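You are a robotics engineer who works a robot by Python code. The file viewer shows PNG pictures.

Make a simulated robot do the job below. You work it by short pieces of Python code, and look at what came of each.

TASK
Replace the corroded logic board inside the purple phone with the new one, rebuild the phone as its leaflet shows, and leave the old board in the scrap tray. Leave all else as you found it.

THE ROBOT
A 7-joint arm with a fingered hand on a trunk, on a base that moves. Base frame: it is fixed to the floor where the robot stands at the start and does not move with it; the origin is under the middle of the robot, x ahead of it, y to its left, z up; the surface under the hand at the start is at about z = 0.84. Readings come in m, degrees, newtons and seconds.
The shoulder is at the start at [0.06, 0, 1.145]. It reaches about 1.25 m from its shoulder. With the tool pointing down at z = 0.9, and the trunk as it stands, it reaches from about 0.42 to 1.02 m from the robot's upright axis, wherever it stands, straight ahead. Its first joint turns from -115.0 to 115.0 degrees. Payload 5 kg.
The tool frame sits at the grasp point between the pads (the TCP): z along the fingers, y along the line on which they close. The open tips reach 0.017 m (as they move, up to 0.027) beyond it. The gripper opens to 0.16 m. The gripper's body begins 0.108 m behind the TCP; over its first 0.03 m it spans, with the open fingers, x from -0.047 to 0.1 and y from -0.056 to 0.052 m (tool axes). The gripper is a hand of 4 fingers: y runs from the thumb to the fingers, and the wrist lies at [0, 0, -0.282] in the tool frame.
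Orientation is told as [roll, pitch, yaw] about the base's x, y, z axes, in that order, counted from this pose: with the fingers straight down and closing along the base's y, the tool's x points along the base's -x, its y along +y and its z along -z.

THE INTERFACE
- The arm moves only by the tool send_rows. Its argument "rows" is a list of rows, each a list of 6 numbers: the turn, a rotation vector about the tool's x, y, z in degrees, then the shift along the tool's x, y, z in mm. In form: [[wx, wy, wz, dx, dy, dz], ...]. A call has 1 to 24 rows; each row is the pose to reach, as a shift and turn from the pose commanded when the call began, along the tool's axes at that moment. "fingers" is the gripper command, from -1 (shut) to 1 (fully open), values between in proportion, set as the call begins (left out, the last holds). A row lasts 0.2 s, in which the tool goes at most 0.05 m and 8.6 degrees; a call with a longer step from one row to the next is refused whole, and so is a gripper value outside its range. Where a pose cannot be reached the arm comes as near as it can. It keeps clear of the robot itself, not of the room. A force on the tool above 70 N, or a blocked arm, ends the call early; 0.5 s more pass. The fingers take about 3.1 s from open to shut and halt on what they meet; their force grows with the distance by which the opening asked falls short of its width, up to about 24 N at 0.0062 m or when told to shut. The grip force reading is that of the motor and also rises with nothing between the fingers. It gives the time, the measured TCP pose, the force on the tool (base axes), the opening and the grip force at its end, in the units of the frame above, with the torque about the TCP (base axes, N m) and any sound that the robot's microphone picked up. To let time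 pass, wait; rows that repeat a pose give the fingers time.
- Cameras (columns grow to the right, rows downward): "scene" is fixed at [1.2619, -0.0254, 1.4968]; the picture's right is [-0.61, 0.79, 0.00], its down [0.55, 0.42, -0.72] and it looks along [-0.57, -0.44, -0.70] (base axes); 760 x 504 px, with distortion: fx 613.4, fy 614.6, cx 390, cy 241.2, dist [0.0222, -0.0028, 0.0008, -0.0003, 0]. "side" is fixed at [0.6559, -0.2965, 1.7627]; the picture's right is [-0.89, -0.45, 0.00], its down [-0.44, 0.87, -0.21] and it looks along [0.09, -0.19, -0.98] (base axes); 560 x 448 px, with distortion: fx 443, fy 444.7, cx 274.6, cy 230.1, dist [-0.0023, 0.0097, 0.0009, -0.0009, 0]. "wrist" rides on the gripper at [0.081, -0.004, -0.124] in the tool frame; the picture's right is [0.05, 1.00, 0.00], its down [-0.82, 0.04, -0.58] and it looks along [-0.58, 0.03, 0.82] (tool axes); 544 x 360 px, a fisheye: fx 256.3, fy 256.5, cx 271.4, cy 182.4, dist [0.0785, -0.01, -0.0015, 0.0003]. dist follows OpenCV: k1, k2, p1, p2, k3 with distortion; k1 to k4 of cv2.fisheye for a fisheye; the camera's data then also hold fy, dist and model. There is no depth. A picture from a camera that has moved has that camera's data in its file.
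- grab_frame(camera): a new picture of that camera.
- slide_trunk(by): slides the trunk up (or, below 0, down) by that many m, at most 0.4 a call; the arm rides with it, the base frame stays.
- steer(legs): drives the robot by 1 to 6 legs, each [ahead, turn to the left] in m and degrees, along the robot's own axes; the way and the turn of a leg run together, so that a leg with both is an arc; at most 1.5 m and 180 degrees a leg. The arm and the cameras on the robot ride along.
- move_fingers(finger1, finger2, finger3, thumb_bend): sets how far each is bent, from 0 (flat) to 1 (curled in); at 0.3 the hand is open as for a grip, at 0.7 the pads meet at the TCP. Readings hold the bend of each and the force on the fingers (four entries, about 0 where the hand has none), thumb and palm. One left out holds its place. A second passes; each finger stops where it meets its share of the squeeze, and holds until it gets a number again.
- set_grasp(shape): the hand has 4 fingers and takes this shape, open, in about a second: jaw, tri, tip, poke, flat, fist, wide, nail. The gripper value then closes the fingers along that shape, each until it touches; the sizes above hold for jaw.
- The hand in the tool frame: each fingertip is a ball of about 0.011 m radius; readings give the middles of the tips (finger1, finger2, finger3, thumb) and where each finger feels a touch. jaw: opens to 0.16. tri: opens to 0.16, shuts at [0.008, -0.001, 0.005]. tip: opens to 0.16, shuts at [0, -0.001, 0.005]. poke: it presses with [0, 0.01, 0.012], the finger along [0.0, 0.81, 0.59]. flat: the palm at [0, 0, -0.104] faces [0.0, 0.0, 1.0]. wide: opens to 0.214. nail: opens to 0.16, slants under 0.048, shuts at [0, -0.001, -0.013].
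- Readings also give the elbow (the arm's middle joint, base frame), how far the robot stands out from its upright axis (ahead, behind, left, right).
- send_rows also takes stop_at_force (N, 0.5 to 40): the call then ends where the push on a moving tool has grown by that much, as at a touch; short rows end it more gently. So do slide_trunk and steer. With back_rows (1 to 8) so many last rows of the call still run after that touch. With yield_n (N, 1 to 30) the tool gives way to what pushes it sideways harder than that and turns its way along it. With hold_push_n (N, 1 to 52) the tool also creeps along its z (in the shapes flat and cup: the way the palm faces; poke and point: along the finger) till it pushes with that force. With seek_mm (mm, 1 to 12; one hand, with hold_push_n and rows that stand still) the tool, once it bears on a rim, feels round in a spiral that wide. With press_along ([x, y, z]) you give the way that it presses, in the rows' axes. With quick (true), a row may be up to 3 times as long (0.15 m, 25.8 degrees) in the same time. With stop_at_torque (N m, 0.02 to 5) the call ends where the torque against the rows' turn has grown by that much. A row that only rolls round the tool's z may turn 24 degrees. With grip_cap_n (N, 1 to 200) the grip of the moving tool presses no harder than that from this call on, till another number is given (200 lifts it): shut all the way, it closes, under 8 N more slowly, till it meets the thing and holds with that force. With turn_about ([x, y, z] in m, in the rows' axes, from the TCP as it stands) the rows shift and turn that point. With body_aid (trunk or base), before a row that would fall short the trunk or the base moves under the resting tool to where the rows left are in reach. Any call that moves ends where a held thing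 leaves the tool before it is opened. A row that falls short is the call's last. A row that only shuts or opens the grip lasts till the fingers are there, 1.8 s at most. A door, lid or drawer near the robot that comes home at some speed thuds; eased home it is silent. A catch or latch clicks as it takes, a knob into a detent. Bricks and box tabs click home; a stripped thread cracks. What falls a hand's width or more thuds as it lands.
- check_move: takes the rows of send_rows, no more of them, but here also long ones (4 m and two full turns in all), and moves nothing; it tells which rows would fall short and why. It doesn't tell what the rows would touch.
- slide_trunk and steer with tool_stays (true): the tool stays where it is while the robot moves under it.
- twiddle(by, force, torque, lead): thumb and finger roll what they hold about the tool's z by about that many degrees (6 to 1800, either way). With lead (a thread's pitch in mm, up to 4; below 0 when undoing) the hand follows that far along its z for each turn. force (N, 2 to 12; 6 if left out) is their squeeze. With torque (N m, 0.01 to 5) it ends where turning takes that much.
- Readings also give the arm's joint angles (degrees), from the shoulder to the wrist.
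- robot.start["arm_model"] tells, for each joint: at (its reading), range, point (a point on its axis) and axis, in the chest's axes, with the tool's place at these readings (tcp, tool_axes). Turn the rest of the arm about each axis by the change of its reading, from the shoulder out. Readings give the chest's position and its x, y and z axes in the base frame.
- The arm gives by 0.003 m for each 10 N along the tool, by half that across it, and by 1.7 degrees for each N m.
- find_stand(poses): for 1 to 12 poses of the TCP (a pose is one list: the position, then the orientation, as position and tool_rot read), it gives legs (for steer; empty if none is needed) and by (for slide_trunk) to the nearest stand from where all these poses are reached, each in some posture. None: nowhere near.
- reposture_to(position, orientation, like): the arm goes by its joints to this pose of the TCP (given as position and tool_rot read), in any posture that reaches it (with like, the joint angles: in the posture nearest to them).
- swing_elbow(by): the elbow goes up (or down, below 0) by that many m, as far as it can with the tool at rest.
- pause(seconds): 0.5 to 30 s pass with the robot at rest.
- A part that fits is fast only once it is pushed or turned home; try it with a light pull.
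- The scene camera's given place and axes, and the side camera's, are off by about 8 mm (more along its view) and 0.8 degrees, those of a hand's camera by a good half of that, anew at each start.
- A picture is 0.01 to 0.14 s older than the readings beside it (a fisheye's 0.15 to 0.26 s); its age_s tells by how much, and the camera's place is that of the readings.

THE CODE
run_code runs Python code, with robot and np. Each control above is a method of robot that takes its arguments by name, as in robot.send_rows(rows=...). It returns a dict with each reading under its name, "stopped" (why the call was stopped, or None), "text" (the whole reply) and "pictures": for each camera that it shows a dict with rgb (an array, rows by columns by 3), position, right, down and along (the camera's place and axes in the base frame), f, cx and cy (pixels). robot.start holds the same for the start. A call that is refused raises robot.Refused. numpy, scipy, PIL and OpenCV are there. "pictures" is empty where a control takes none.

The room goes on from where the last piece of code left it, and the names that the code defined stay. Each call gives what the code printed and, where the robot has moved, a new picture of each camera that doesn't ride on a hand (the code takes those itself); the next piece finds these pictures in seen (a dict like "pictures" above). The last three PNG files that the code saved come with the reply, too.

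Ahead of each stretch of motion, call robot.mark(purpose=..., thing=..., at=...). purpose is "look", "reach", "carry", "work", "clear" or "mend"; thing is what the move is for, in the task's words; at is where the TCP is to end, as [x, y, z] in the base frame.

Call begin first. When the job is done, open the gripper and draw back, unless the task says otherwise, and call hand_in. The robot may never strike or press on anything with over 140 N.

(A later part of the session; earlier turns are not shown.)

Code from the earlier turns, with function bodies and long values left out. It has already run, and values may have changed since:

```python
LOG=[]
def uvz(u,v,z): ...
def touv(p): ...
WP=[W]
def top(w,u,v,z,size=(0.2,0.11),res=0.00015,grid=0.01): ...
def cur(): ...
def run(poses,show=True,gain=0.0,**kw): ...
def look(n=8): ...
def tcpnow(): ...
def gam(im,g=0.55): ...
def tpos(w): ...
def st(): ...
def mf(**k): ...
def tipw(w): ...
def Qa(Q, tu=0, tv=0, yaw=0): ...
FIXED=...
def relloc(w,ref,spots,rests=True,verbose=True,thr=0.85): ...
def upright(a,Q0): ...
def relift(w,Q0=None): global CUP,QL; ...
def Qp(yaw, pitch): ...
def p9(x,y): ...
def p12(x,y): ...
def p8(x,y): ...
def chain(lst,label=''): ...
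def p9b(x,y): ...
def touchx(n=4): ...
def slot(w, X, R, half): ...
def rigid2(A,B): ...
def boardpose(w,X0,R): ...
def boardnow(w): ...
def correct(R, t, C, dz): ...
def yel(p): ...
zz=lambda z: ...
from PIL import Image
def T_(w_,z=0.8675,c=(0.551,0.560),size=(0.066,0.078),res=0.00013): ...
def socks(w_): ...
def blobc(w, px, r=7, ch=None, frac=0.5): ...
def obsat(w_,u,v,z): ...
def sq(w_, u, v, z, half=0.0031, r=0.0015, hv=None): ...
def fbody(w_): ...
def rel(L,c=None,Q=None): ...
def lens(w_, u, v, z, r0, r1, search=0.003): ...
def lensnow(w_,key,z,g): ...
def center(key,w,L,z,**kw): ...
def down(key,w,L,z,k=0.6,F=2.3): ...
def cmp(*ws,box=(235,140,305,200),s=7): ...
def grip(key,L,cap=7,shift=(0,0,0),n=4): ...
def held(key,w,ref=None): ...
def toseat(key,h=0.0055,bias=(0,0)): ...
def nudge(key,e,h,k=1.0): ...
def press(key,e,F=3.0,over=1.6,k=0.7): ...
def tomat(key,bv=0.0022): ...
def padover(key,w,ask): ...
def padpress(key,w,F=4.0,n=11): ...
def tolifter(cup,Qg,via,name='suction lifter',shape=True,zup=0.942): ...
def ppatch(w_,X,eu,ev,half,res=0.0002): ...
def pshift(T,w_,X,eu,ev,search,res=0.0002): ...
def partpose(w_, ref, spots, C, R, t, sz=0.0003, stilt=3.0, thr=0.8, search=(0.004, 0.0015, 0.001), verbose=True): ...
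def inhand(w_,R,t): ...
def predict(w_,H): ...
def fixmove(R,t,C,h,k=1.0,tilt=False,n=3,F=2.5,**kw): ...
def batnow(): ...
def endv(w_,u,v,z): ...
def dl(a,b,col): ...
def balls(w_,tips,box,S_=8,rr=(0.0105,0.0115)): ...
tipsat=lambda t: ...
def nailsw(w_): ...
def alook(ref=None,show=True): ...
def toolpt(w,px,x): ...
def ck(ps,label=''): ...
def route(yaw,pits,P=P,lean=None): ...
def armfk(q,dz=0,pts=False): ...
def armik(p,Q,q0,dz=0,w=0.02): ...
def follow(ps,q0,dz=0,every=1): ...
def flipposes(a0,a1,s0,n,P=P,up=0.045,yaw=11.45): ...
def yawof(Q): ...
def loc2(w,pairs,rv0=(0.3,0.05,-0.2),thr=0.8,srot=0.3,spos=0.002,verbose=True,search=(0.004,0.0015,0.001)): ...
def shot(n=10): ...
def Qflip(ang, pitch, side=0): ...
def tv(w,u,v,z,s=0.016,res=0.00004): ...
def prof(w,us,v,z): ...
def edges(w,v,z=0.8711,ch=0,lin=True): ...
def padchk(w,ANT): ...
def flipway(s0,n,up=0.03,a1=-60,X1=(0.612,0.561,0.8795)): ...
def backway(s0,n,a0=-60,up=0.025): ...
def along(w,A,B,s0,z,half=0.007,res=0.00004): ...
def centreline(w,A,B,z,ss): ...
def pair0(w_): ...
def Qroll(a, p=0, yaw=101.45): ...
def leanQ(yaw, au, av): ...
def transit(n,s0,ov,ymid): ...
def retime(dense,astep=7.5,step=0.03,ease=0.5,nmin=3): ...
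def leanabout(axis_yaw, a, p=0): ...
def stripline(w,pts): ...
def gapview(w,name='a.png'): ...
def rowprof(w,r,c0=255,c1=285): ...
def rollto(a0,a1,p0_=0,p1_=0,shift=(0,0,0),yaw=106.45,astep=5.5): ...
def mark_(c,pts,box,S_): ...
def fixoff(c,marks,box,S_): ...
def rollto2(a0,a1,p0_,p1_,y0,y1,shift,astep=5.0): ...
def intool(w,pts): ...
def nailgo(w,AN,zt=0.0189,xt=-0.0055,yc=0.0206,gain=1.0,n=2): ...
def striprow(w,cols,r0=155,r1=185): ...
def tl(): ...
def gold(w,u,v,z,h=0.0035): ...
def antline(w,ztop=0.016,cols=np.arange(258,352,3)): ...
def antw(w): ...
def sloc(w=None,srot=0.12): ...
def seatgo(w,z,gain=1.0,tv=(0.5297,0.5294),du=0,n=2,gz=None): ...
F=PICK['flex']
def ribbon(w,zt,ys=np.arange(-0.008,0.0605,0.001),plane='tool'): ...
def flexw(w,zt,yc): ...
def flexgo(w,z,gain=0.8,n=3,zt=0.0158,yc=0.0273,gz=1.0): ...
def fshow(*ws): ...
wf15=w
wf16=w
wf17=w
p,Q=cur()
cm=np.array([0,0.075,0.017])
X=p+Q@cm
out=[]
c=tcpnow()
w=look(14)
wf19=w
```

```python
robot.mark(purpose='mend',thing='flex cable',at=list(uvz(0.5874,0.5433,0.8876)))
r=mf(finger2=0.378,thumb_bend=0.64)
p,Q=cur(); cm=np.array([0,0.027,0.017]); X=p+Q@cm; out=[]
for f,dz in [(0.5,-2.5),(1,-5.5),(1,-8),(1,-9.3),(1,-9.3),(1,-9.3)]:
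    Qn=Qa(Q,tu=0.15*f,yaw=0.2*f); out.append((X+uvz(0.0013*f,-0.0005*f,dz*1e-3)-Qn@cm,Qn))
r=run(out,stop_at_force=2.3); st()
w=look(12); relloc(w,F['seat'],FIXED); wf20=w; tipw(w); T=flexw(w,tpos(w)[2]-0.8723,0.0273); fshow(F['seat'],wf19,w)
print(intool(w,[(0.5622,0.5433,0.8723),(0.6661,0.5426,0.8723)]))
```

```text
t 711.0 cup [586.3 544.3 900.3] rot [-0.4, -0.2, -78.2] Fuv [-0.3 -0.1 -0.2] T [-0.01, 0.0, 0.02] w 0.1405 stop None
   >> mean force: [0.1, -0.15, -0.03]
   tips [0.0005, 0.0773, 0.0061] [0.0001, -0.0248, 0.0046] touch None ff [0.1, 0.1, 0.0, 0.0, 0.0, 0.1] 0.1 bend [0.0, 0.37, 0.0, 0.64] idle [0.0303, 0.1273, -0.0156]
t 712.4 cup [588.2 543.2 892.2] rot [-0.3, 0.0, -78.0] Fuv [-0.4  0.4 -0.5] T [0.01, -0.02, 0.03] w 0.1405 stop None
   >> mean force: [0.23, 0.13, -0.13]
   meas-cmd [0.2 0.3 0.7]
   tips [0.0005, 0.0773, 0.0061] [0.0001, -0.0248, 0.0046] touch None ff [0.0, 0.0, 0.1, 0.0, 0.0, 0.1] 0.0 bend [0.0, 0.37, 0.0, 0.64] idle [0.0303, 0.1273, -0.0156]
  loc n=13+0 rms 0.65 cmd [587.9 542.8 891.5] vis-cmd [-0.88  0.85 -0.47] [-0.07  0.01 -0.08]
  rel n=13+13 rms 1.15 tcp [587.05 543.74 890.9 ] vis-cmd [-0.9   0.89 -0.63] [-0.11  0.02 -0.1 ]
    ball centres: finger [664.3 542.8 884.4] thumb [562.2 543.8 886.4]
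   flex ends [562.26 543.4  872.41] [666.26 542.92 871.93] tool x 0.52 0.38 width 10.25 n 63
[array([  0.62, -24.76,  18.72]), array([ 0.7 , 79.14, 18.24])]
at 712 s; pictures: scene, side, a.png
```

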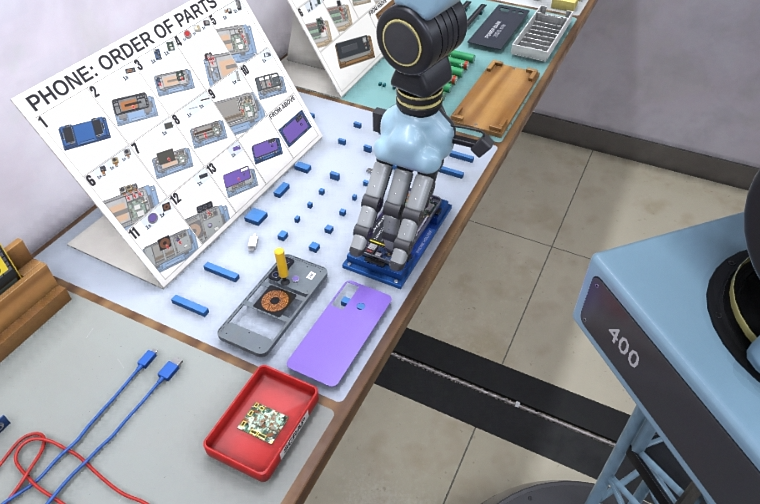

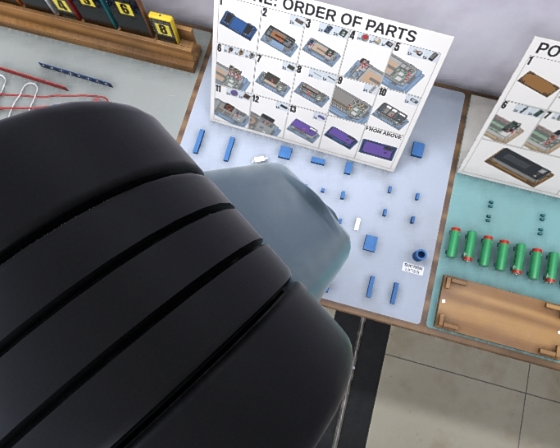

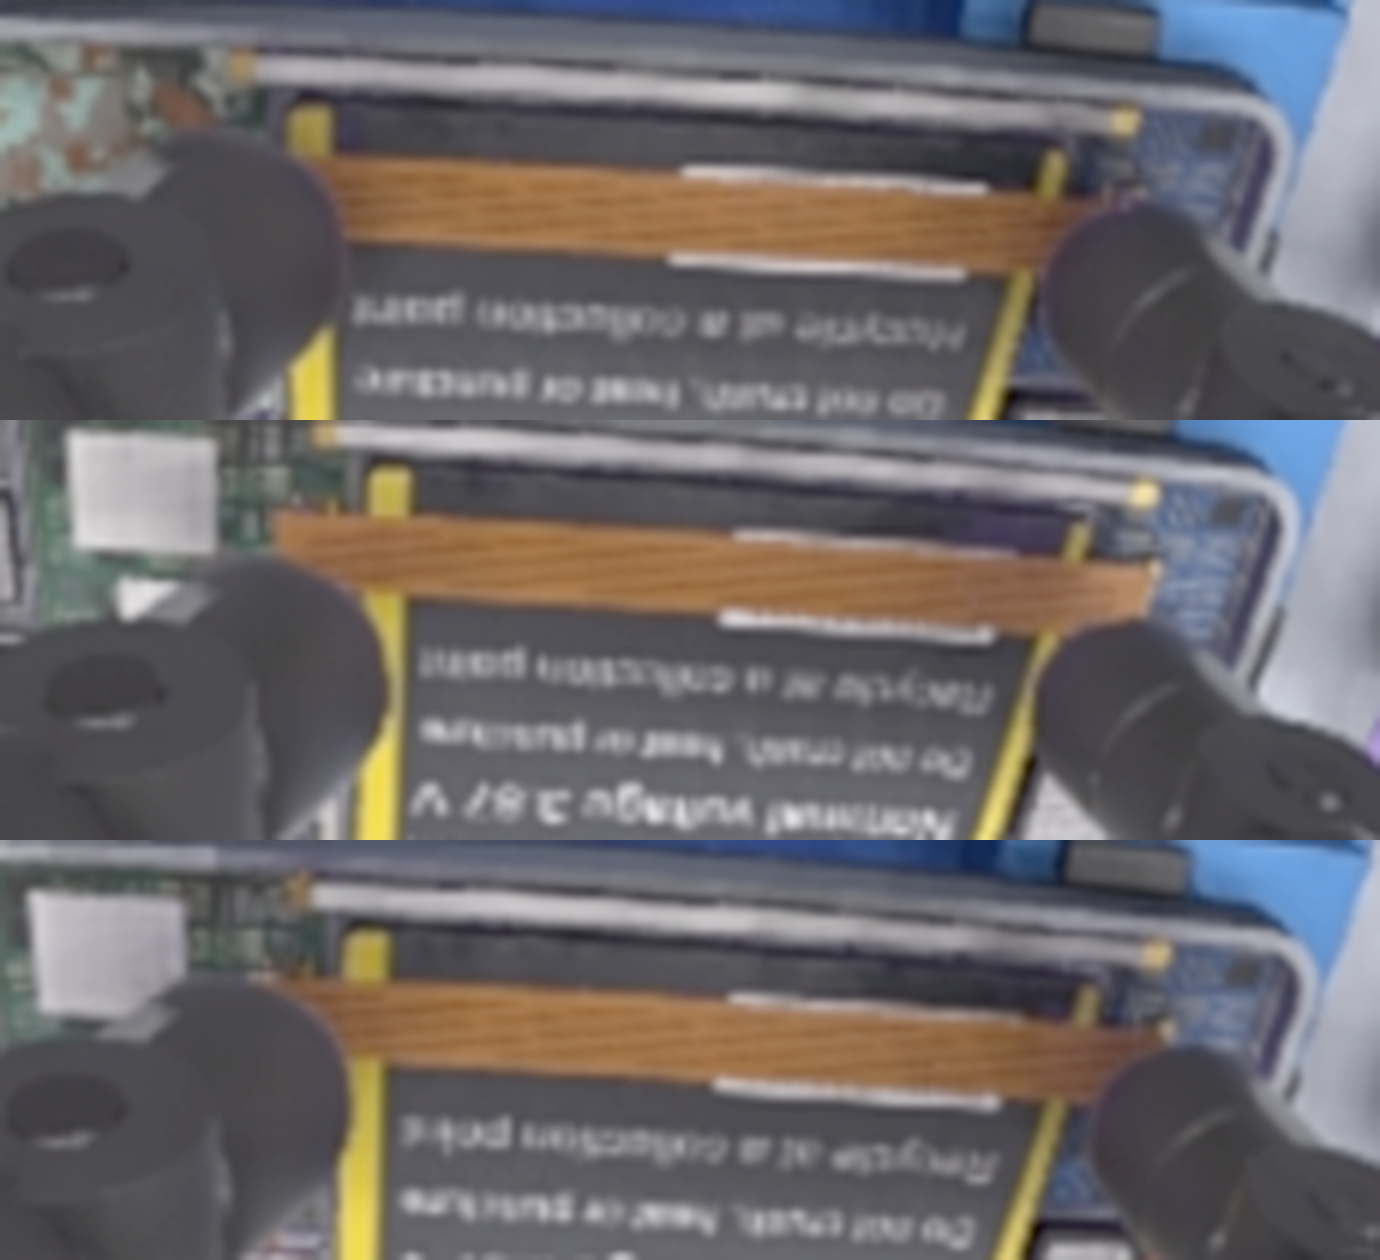

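```python
r=run(rel([(-0.5,-0.2,-0.8),(-0.6,-0.3,-1.7),(-0.6,-0.3,-2.5),(-0.6,-0.3,-3.2),(-0.6,-0.3,-3.8),(-0.6,-0.3,-3.8),(-0.6,-0.3,-3.8)]),stop_at_force=2.3); st()
w=look(12); relloc(w,F['seat'],FIXED); wf21=w; tipw(w); T=flexw(w,tpos(w)[2]-0.8715,0.0273); fshow(F['seat'],wf20,w)
print(intool(w,[(0.5622,0.5437,0.8715),(0.6661,0.543,0.8715)]))
```

```text
t 714.0 cup [586.4 542.1 886.4] rot [-0.3, 0.0, -78.0] Fuv [-0.5  1.3  0.4] T [-0.02, -0.02, -0.01] w 0.1405 stop None
   >> mean force: [-0.12, -0.33, -0.21]
   meas-cmd [-1.  -0.5 -1.3]
   tips [0.0005, 0.0773, 0.0061] [0.0001, -0.0248, 0.0046] touch None ff [0.1, 0.1, 0.0, 0.0, 0.1, 0.1] 0.1 bend [0.0, 0.37, 0.0, 0.64] idle [0.0303, 0.1273, -0.0156]
  loc n=13+0 rms 0.61 cmd [587.3 542.5 887.7] vis-cmd [-1.27 -0.16 -0.18] [-0.17 -0.04 -0.06]
  rel n=13+13 rms 1.02 tcp [586.25 542.59 887.52] vis-cmd [-1.09  0.05 -0.21] [-0.13  0.02 -0.1 ]
    ball centres: finger [663.5 541.7 881.1] thumb [561.4 542.6 883. ]
   flex ends [561.49 544.21 871.62] [665.49 543.6  871.13] tool x -1.44 -1.44 width 9.90 n 63
[array([ -0.93, -23.98,  16.13]), array([-0.84, 79.92, 15.64])]
at 714 s; pictures: scene, side, a.png
```

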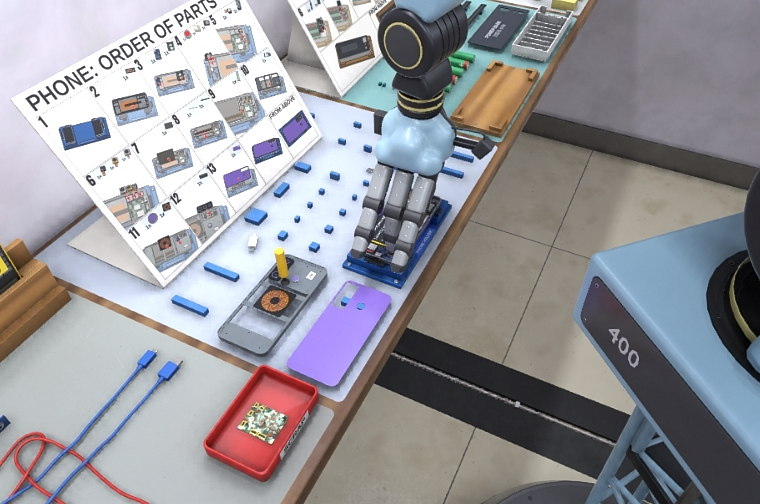

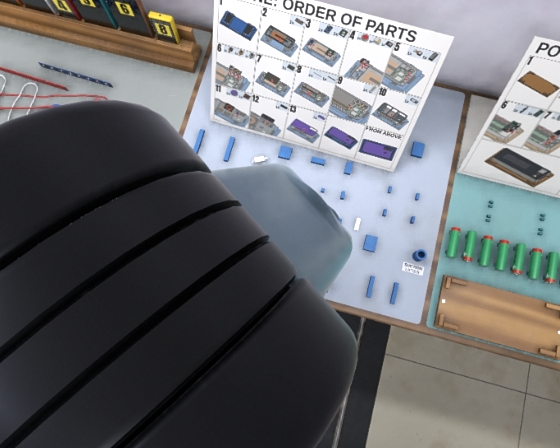

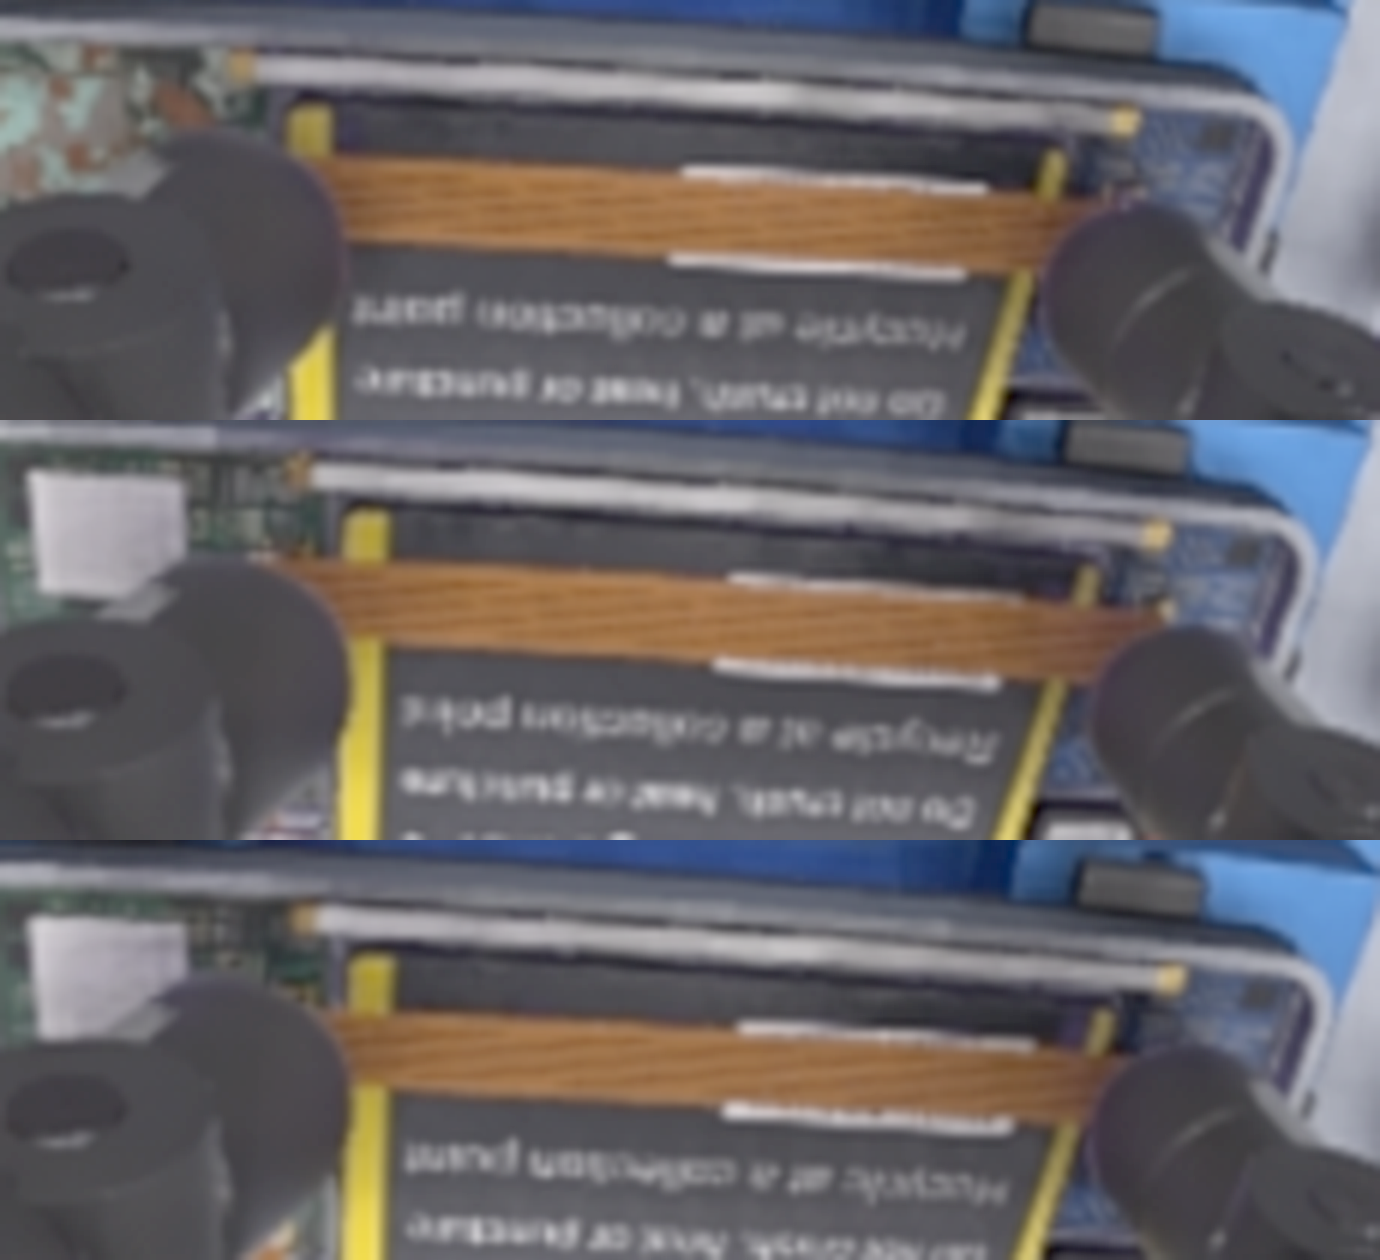

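```python
r=run(rel([(0.2,0.3,-0.3),(0.3,0.5,-0.6),(0.3,0.5,-0.6),(0.3,0.5,-0.6)]),stop_at_force=2.3); st()
w=look(12); relloc(w,F['seat'],FIXED); wf22=w; tipw(w)
r=mf(thumb_bend=0.668)
w=look(12); relloc(w,F['seat'],FIXED); wf23=w; tipw(w); T=flexw(w,tpos(w)[2]-0.8715,0.0273); fshow(F['seat'],wf22,w)
```

```text
t 715.1 cup [586.  543.  888.2] rot [-0.3, 0.0, -78.0] Fuv [-0.4  0.2 -0.3] T [-0.03, 0.02, -0.01] w 0.1405 stop None
   >> mean force: [0.35, 0.15, -0.32]
   meas-cmd [-1.7 -0.   1.1]
   tips [0.0005, 0.0773, 0.0061] [0.0001, -0.0248, 0.0046] touch None ff [0.0, 0.0, 0.0, 0.0, 0.1, 0.0] 0.0 bend [0.0, 0.37, 0.0, 0.64] idle [0.0303, 0.1273, -0.0156]
  loc n=13+0 rms 0.44 cmd [587.6 543.  887.1] vis-cmd [-1.01  0.41  0.37] [-0.11 -0.02 -0.06]
  rel n=13+13 rms 1.10 tcp [586.75 543.63 887.35] vis-cmd [-0.9   0.58  0.22] [-0.12  0.03 -0.1 ]
    ball centres: finger [664.  542.7 880.9] thumb [561.9 543.7 882.9]
t 716.0 cup [586.7 542.8 886.8] rot [-0.2, 0.0, -78.0] Fuv [ 0.  -0.1  1. ] T [0.04, -0.05, -0.03] w 0.1369 stop None
   >> mean force: [0.11, 0.21, 0.54]
   >> heard: snap
   tips [0.0005, 0.0773, 0.0061] [0.0004, -0.0211, 0.0045] touch [None, [0.0, 0.0773, 0.0156], None, [0.0001, -0.0219, 0.017]] ff [0.0, 0.6, 0.0, 0.1, 0.7, 0.0] 0.0 bend [0.0, 0.37, 0.0, 0.66] idle [0.0303, 0.1273, -0.0156]
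  loc n=13+0 rms 0.67 cmd [587.6 543.  887.1] vis-cmd [-0.92  0.45  0.23] [-0.11 -0.03 -0.09]
  rel n=13+15 rms 1.65 tcp [586.76 543.64 887.26] vis-cmd [-0.89  0.6   0.13] [-0.12  0.02 -0.11]
    ball centres: finger [664.  542.7 880.8] thumb [565.6 543.4 882.9]
    contact [664.  543.2 871.3]
    contact [564.8 543.7 870.4]
   flex ends [561.99 544.62 871.62] [665.99 544.18 871.13] tool x -0.81 -0.96 width 10.50 n 61
at 716 s; pictures: scene, side, a.png
```

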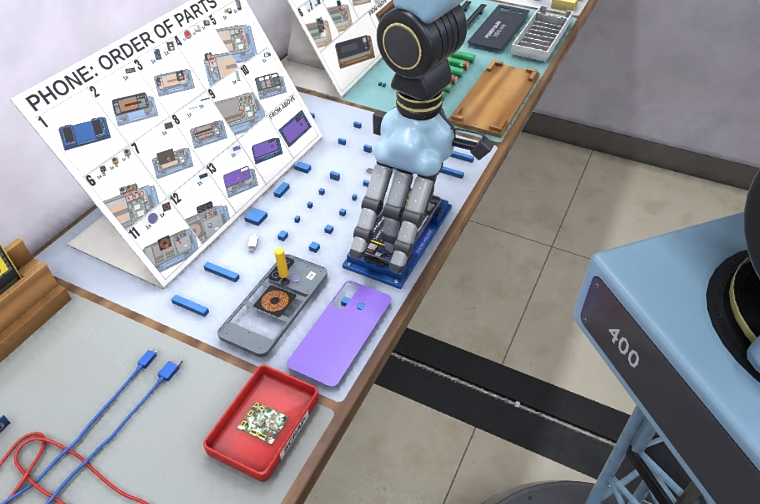

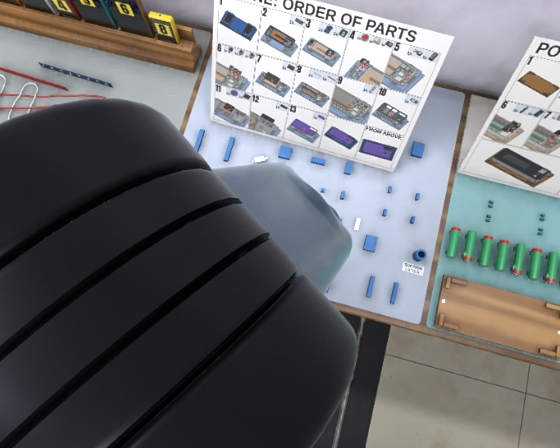

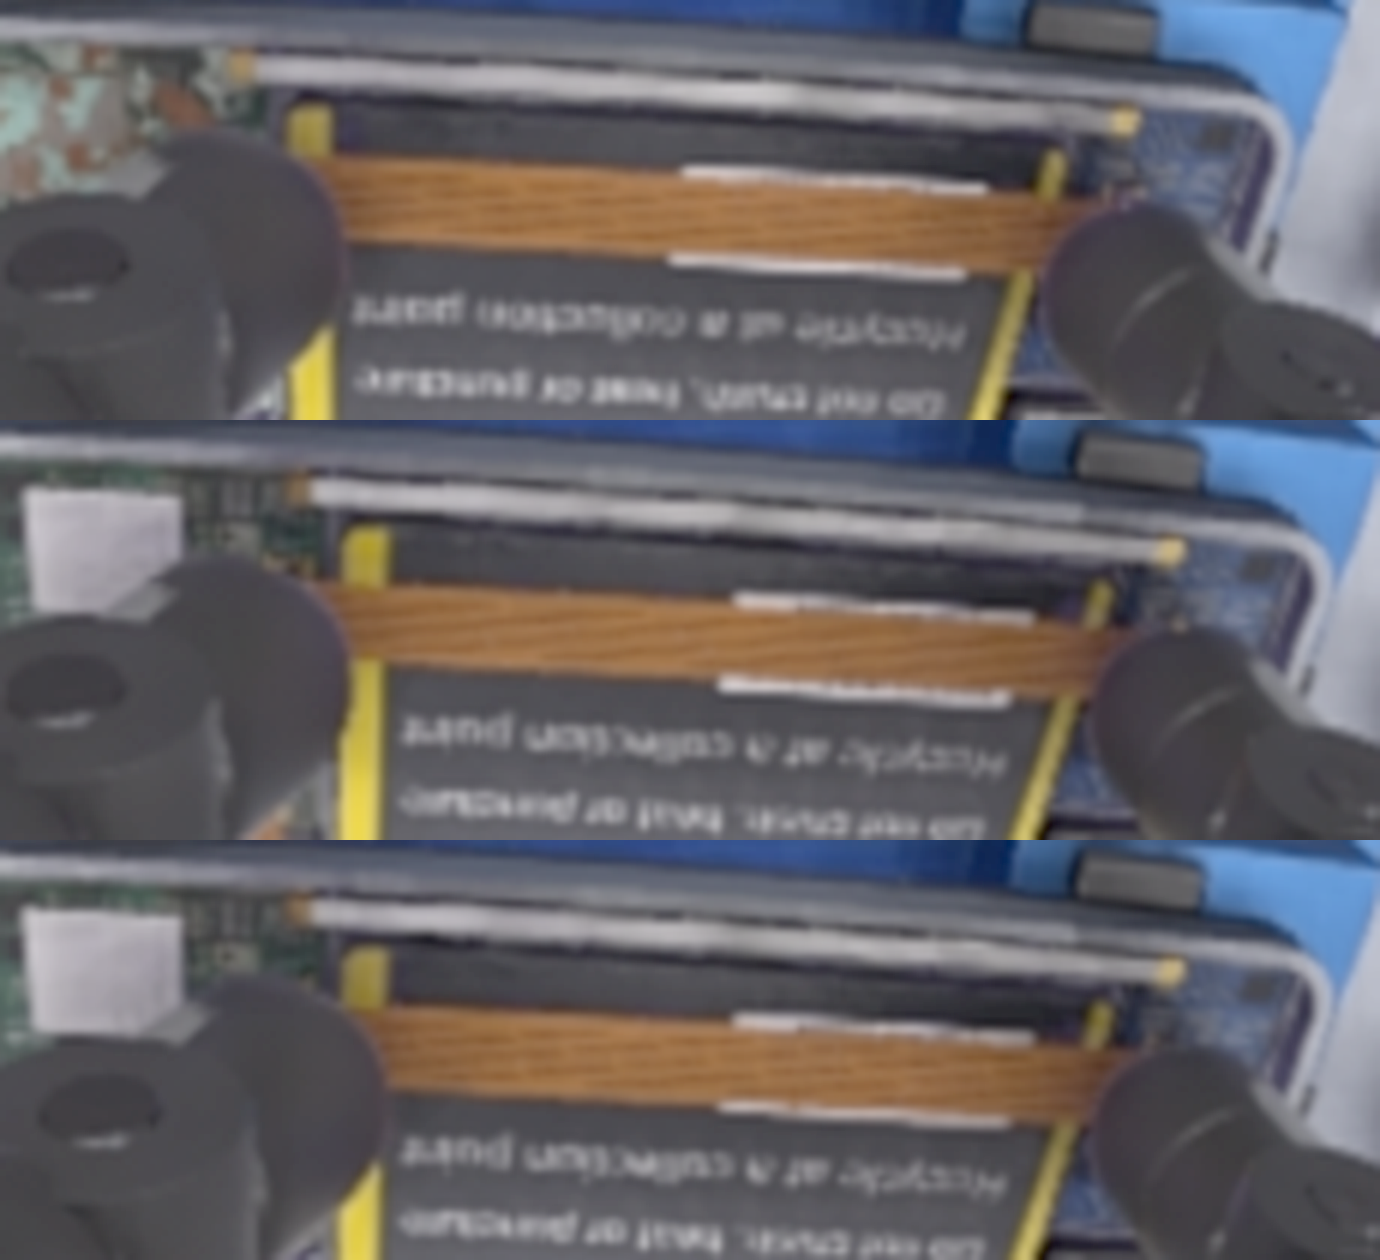

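```python
c=tcpnow(); robot.mark(purpose='clear',thing='flex cable',at=list(uvz(c[0],c[1],c[2]+0.012)))
r=mf(thumb_bend=0.648)
if 'pop' not in r['text']:
    r=run(rel([(0,0,1),(0,0,3),(0,0,7),(0,0,11),(0,0,11),(0,0,11)])); st()
w=look(16); relloc(w,WP[64],FIXED); wf24=w
Image.fromarray(np.vstack([gam(top(x,0.6165,0.545,z,size=(0.13,0.04),res=0.00009),0.7) for x,z in ((WP[64],0.8715),(wf15,0.8715),(w,0.8715))])).save('a.png')
T=flexw(w,tpos(w)[2]-0.8715,0.0303)
```

```text
t 717.3 cup [586.7 542.9 886.7] rot [-0.2, 0.0, -78.0] Fuv [0.  0.  0.7] T [0.02, -0.01, -0.01] w 0.1408 stop None
   >> mean force: [0.24, 0.13, 0.88]
   >> heard: pop
   tips [0.0, 0.0765, 0.0062] [0.0001, -0.0249, 0.0038] touch [None, [-0.0004, 0.0762, 0.016], None, [0.0004, -0.0227, 0.0162]] ff [0.1, 0.4, 0.1, 0.0, 0.5, 0.1] 0.3 bend [0.0, 0.37, 0.0, 0.64] idle [0.0303, 0.1273, -0.0156]
  loc n=13+0 rms 0.68 cmd [587.6 543.  887.1] vis-cmd [-0.79  0.58 -0.45] [-0.11 -0.11 -0.09]
  rel n=12+11 rms 1.68 tcp [586.98 543.55 886.63] vis-cmd [-0.67  0.51 -0.5 ] [-0.16 -0.05 -0.1 ]
   flex ends [565.23 544.42 871.58] [669.23 544.05 871.21] tool x -0.69 -0.95 width 10.50 n 65
at 717 s; pictures: scene, side, a.png
```

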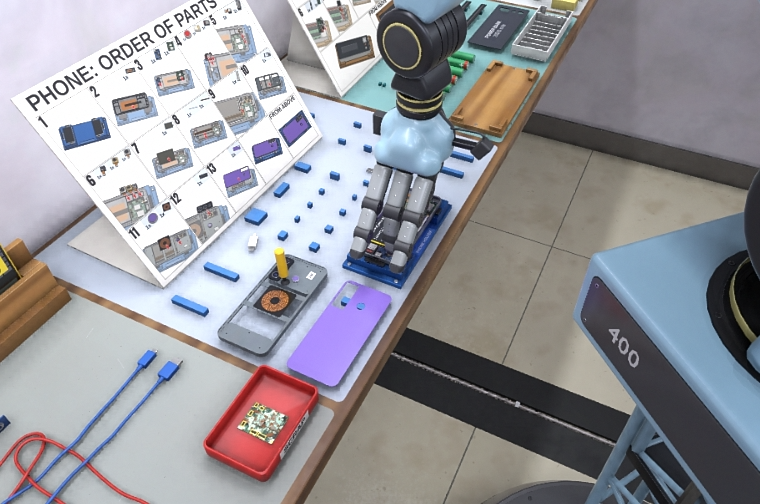

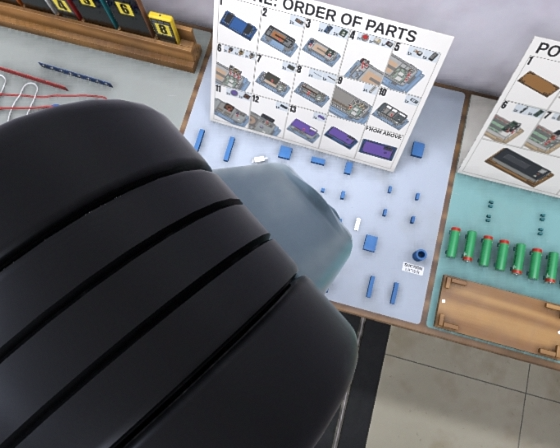

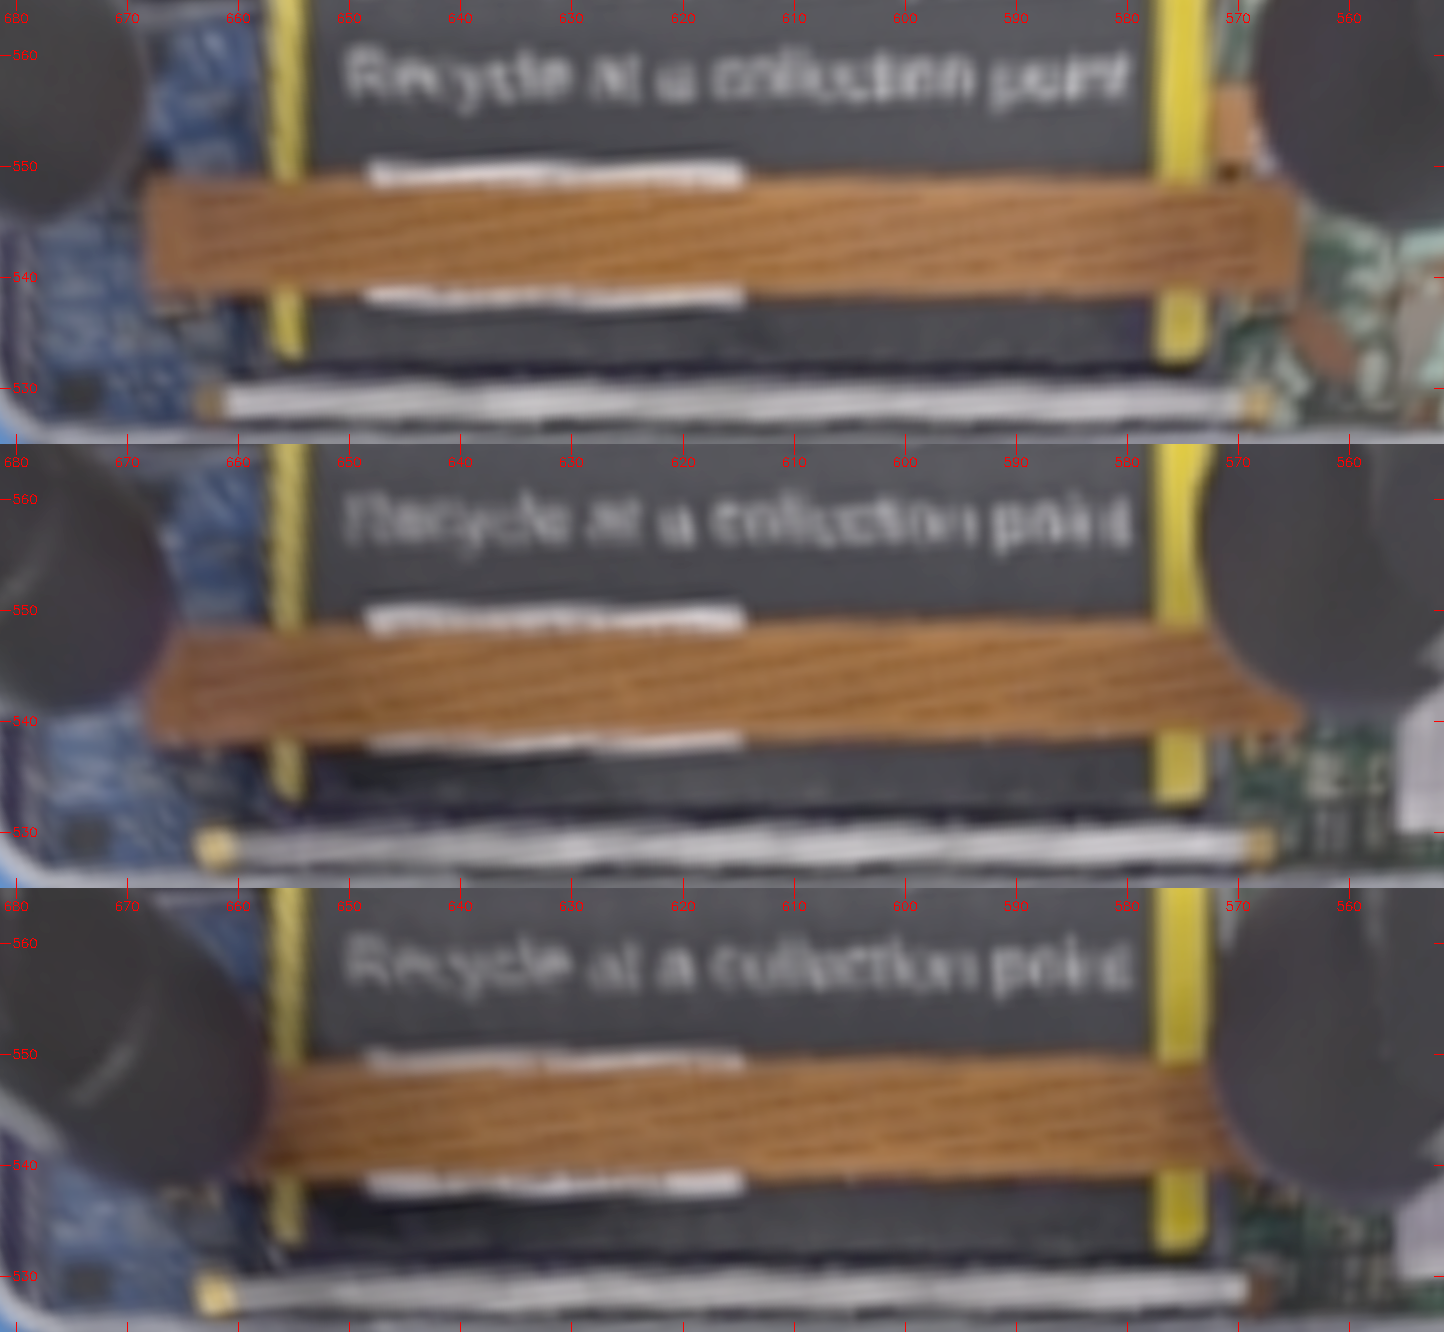

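```python
for i,l in enumerate(LOG):
    h=[x for x in l['text'].split('\n') if x.startswith('heard')]
    if h:
        pp=touv(np.array(l['position']))*1000; pf=LOG[i-1]
        print(i,l['clock'],h[0][7:],pp.round(0),'F',touv(np.array(l['force'])).round(1),'prevF',touv(np.array(pf['force'])).round(1),'ff',l['finger forces'][1],l['finger forces'][4],'dz %.1f'%((l['position'][2]-pf['position'][2])*1000),l['shape'])
```

```text
13 44.0 pop [601. 558. 933.] F [ 0.6  0.  -0.2] prevF [-0.2 -0.4 -5. ] ff 20.4 20.3 dz 8.9 tip
33 73.6 pop [565. 565. 926.] F [ 1.7  0.5 -0.8] prevF [ 1.1  0.9 -0.3] ff 14.2 13.4 dz 5.0 tip
65 141.8 pop [566. 551. 888.] F [-0.5 -3.4  2.5] prevF [ 0.8 -0.3  2.6] ff 12.3 17.2 dz 1.2 tip
66 143.3 pop, snap [563. 553. 888.] F [0.3 0.6 0.8] prevF [-0.5 -3.4  2.5] ff 0.1 0.0 dz 0.0 tip
67 145.6 snap [562. 552. 888.] F [ 0.1 -2.2  0.4] prevF [0.3 0.6 0.8] ff 7.2 10.2 dz -0.2 tip
68 147.6 pop [562. 553. 894.] F [-0.1  0.4  0.5] prevF [ 0.1 -2.2  0.4] ff 13.1 13.3 dz 6.6 tip
78 167.3 pop [593. 545. 892.] F [-0.1  0.2  0.7] prevF [1.3 0.3 3.6] ff 6.3 5.4 dz 5.1 fingers
85 181.4 pop [593. 530. 887.] F [-3.3 -1.6  6.3] prevF [-0.4  0.4  1.3] ff 0.3 6.1 dz 0.5 fingers
86 182.7 snap [595. 531. 888.] F [-2.  -1.4  3.7] prevF [-3.3 -1.6  6.3] ff 3.7 1.8 dz 0.5 fingers
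92 189.1 pop [592. 532. 889.] F [-0.3 -0.8  0.2] prevF [-9.  -0.4 -0.1] ff 0.0 0.0 dz 1.0 fingers
98 203.7 pop [563. 585. 868.] F [-0.8 -2.7  1.3] prevF [-0.   0.5  2.3] ff 0.1 0.1 dz -0.5 nail
99 205.5 snap [563. 586. 887.] F [-0.6 -1.1  0.1] prevF [-0.8 -2.7  1.3] ff 0.1 0.0 dz 19.1 nail
107 221.8 pop [564. 583. 869.] F [0.6 2.7 1.7] prevF [-0.8  1.8  0.4] ff 0.1 3.1 dz -0.5 nail
108 222.7 snap [562. 584. 869.] F [0.8 2.4 2. ] prevF [0.6 2.7 1.7] ff 0.0 4.0 dz -0.3 nail
110 226.2 pop [564. 583. 879.] F [-1.  -0.1  0. ] prevF [2.5 0.5 0. ] ff 5.4 5.3 dz 10.8 nail
121 246.7 pop [550. 584. 878.] F [-0.5  0.3 -0.7] prevF [0.5 0.5 3. ] ff 9.0 8.9 dz 10.6 nail
129 262.4 pop [537. 583. 878.] F [-0.3  0.4  0.5] prevF [-0.5  2.   1.1] ff 8.6 8.6 dz 9.2 nail
142 287.5 pop [615. 565. 931.] F [-0.9  0.1 -0.3] prevF [-0.8 -1.1  3.5] ff 14.4 14.4 dz 10.7 tip
159 319.2 pop [533. 561. 867.] F [0.3 3.5 1.4] prevF [-0.4 -0.8  1.3] ff 0.0 1.7 dz -0.2 nail
178 353.7 pop [552. 553. 929.] F [-0.3 -0.1 -0.6] prevF [-0.8 -1.5  3.2] ff 13.7 14.2 dz 12.4 tip
216 436.9 snap [549. 539. 917.] F [0.5 0.5 0.7] prevF [-0.2  0.1  0.2] ff 14.2 14.3 dz -9.5 tip
239 480.0 snap [533. 557. 868.] F [-0.5  0.4  2.2] prevF [-0.4 -0.2  0.3] ff 0.0 2.3 dz -4.9 nail
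250 500.0 snap [535. 599. 870.] F [-0.1 -0.1  2.1] prevF [ 0.5 -0.7  0. ] ff 1.7 0.0 dz -7.6 nail
258 518.8 snap [548. 601. 871.] F [0.4 0.6 2.3] prevF [-0.3 -0.3 -0.4] ff 1.8 0.0 dz -4.2 nail
266 535.3 snap [563. 600. 870.] F [-0.6  0.6  3.1] prevF [0.7 0.2 0.1] ff 3.3 0.0 dz -4.1 nail
276 559.1 snap [615. 565. 918.] F [-0.2 -0.9  1. ] prevF [ 0.3 -0.5 -0.8] ff 14.6 15.0 dz -1.8 tip
340 670.0 snap [636. 533. 886.] F [1.9 1.  2.4] prevF [-0.6  0.3  0.3] ff 3.7 4.0 dz -0.4 fingers
341 670.9 pop [636. 534. 888.] F [-0.   1.   0.4] prevF [1.9 1.  2.4] ff 3.6 3.6 dz 1.9 fingers
342 671.8 snap [636. 534. 886.] F [-0.5  0.2  0.2] prevF [-0.   1.   0.4] ff 3.8 3.2 dz -2.0 fingers
360 699.6 snap [588. 543. 889.] F [ 0.9 -0.1  0.1] prevF [ 0.2 -0.2  2.7] ff 6.8 6.6 dz -0.6 fingers
361 700.8 pop [588. 543. 888.] F [-0.1 -0.4 -0.5] prevF [ 0.9 -0.1  0.1] ff 0.1 0.1 dz -0.4 fingers
366 708.3 snap [589. 543. 889.] F [-2.1 -0.8  1.6] prevF [0.9 0.2 0.2] ff 0.1 2.6 dz 0.3 fingers
367 710.1 pop [586. 544. 900.] F [ 0.2  0.1 -0.3] prevF [-2.1 -0.8  1.6] ff 0.0 0.0 dz 11.4 fingers
372 716.0 snap [587. 543. 887.] F [ 0.  -0.1  1. ] prevF [-0.4  0.2 -0.3] ff 0.6 0.7 dz -1.4 fingers
373 717.3 pop [587. 543. 887.] F [0.  0.  0.7] prevF [ 0.  -0.1  1. ] ff 0.4 0.5 dz -0.1 fingers
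at 717 s; pictures: none, as the robot has not moved
```

```python
robot.mark(purpose='work',thing='flex cable',at=list(uvz(0.587,0.5435,0.886)))
p,Q=cur(); cm=np.array([0,0.029,0.016]); X=p+Q@cm; out=[]
for f,dz in [(0.5,-0.2),(1,-0.5),(1,-0.8),(1,-0.8),(1,-0.8)]:
    Qn=Qa(Q,yaw=-0.4*f); out.append((X+uvz(0,0,dz*1e-3)-Qn@cm,Qn))
r=run(out,stop_at_force=4.0); st()
w=look(16); relloc(w,F['seat'],FIXED); wf25=w; tipw(w); T=flexw(w,tpos(w)[2]-0.8715,0.0293); fshow(F['seat'],wf24,w)
```

```text
t 718.2 cup [586.9 542.8 886.9] rot [0.0, 0.0, -78.2] Fuv [-0.1 -0.2 -0.3] T [0.03, -0.01, 0.0] w 0.1402 stop stopped in row 3: the held thing left the tool; the commanded pose is now the measured one
   >> heard: snap
   >> stopped in row 3: the held thing left the tool; the commanded pose is now the measured one
   tips [0.0, 0.0768, 0.0058] [-0.0002, -0.0241, 0.0031] touch None ff [0.0, 0.0, 0.0, 0.1, 0.1, 0.0] 0.1 bend [0.0, 0.37, 0.0, 0.64] idle [0.0303, 0.1273, -0.0156]
  loc n=13+0 rms 0.73 cmd [586.9 542.8 886.9] vis-cmd [-0.2   0.29  0.24] [-0.06 -0.14 -0.13]
  rel n=13+13 rms 1.07 tcp [586.92 543.29 887.12] vis-cmd [-0.    0.47  0.22] [-0.04 -0.06 -0.19]
    ball centres: finger [663.7 543.1 881.4] thumb [562.8 543.6 884. ]
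   flex ends [564.24 544.25 871.48] [668.24 543.66 871.57] tool x -0.89 -0.59 width 10.35 n 57
at 718 s; pictures: scene, side, a.png
```

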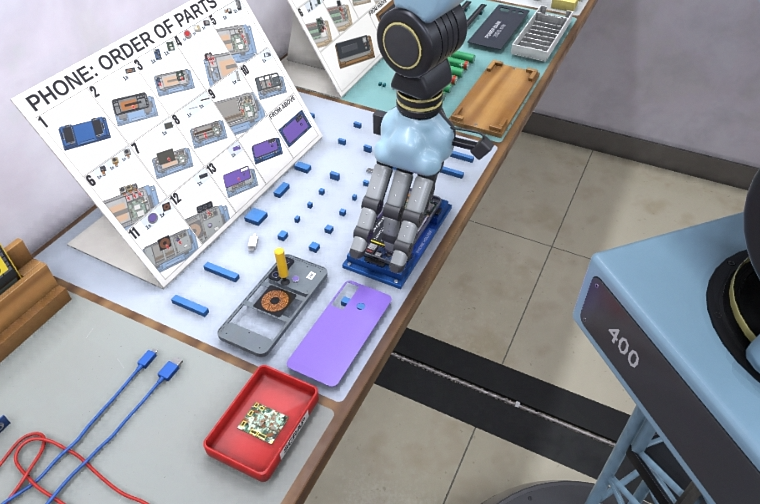

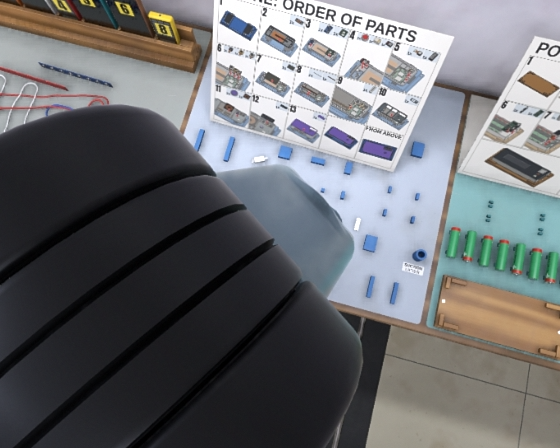

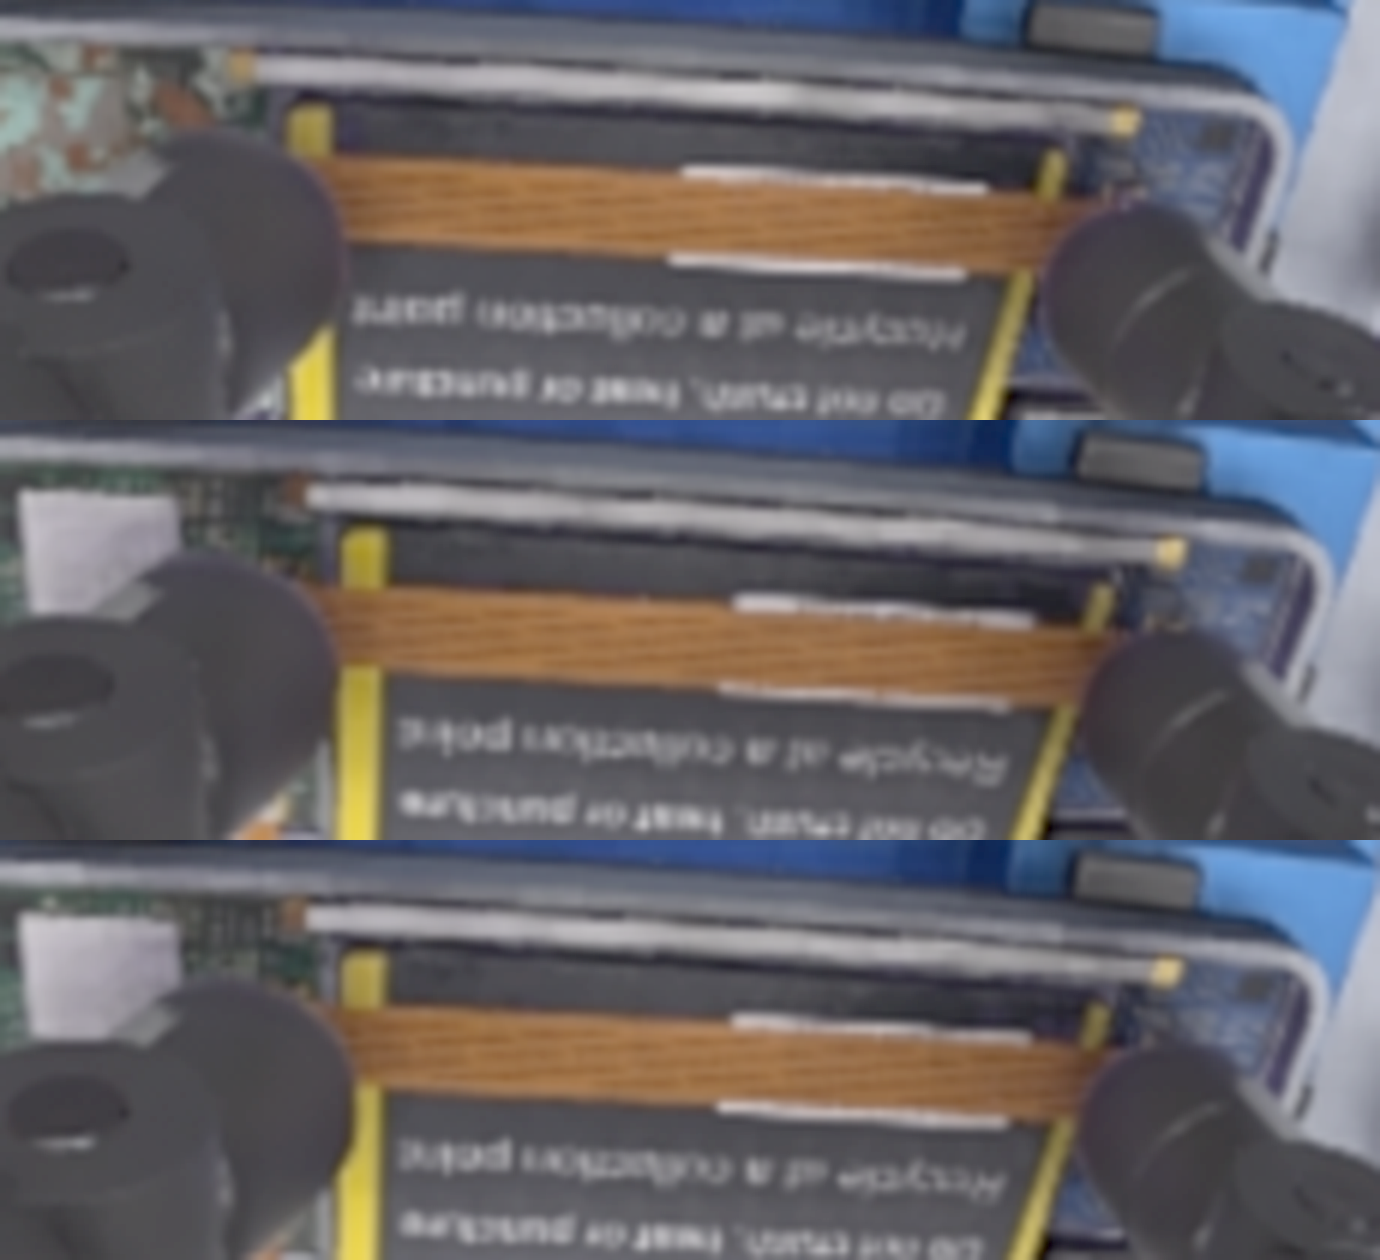

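```python
c=tcpnow(); robot.mark(purpose='clear',thing='flex cable',at=list(uvz(c[0],c[1],c[2]+0.014)))
r=run(rel([(0.4,0,1.0),(0.6,0,3),(0.6,0,7),(0.6,0,12),(0.6,0,14),(0.6,0,14),(0.6,0,14)])); st()
w=look(16); relloc(w,WP[64],FIXED); wf26=w
Image.fromarray(np.vstack([gam(top(x,0.6165,0.545,z,size=(0.13,0.04),res=0.00009),0.7) for x,z in ((WP[64],0.8715),(wf15,0.8715),(w,0.8715))])).save('a.png')
T=flexw(w,tpos(w)[2]-0.8715,0.0293)
```

```text
t 719.8 cup [586.6 542.8 903.2] rot [0.0, -0.1, -78.2] Fuv [-0.3  0.1 -0.3] T [0.01, -0.02, -0.01] w 0.1412 stop None
   >> mean force: [-0.22, -0.32, -0.09]
   meas-cmd [-0.9 -0.1  2.3]
   tips [0.0005, 0.0771, 0.0062] [-0.0001, -0.0246, 0.0044] touch None ff [0.1, 0.0, 0.0, 0.0, 0.0, 0.0] 0.0 bend [0.0, 0.37, 0.0, 0.64] idle [0.0303, 0.1273, -0.0156]
  loc n=12+0 rms 0.60 cmd [587.5 542.8 900.9] vis-cmd [-0.62  1.13  0.93] [-0.12 -0.01  0.02]
  rel n=11+12 rms 1.66 tcp [587.1  544.02 901.71] vis-cmd [-0.43  1.2   0.81] [-0.15  0.04 -0.01]
   flex ends [564.36 544.03 871.53] [668.36 543.44 871.41] tool x 0.19 0.16 width 10.60 n 57
at 720 s; pictures: scene, side, a.png
```

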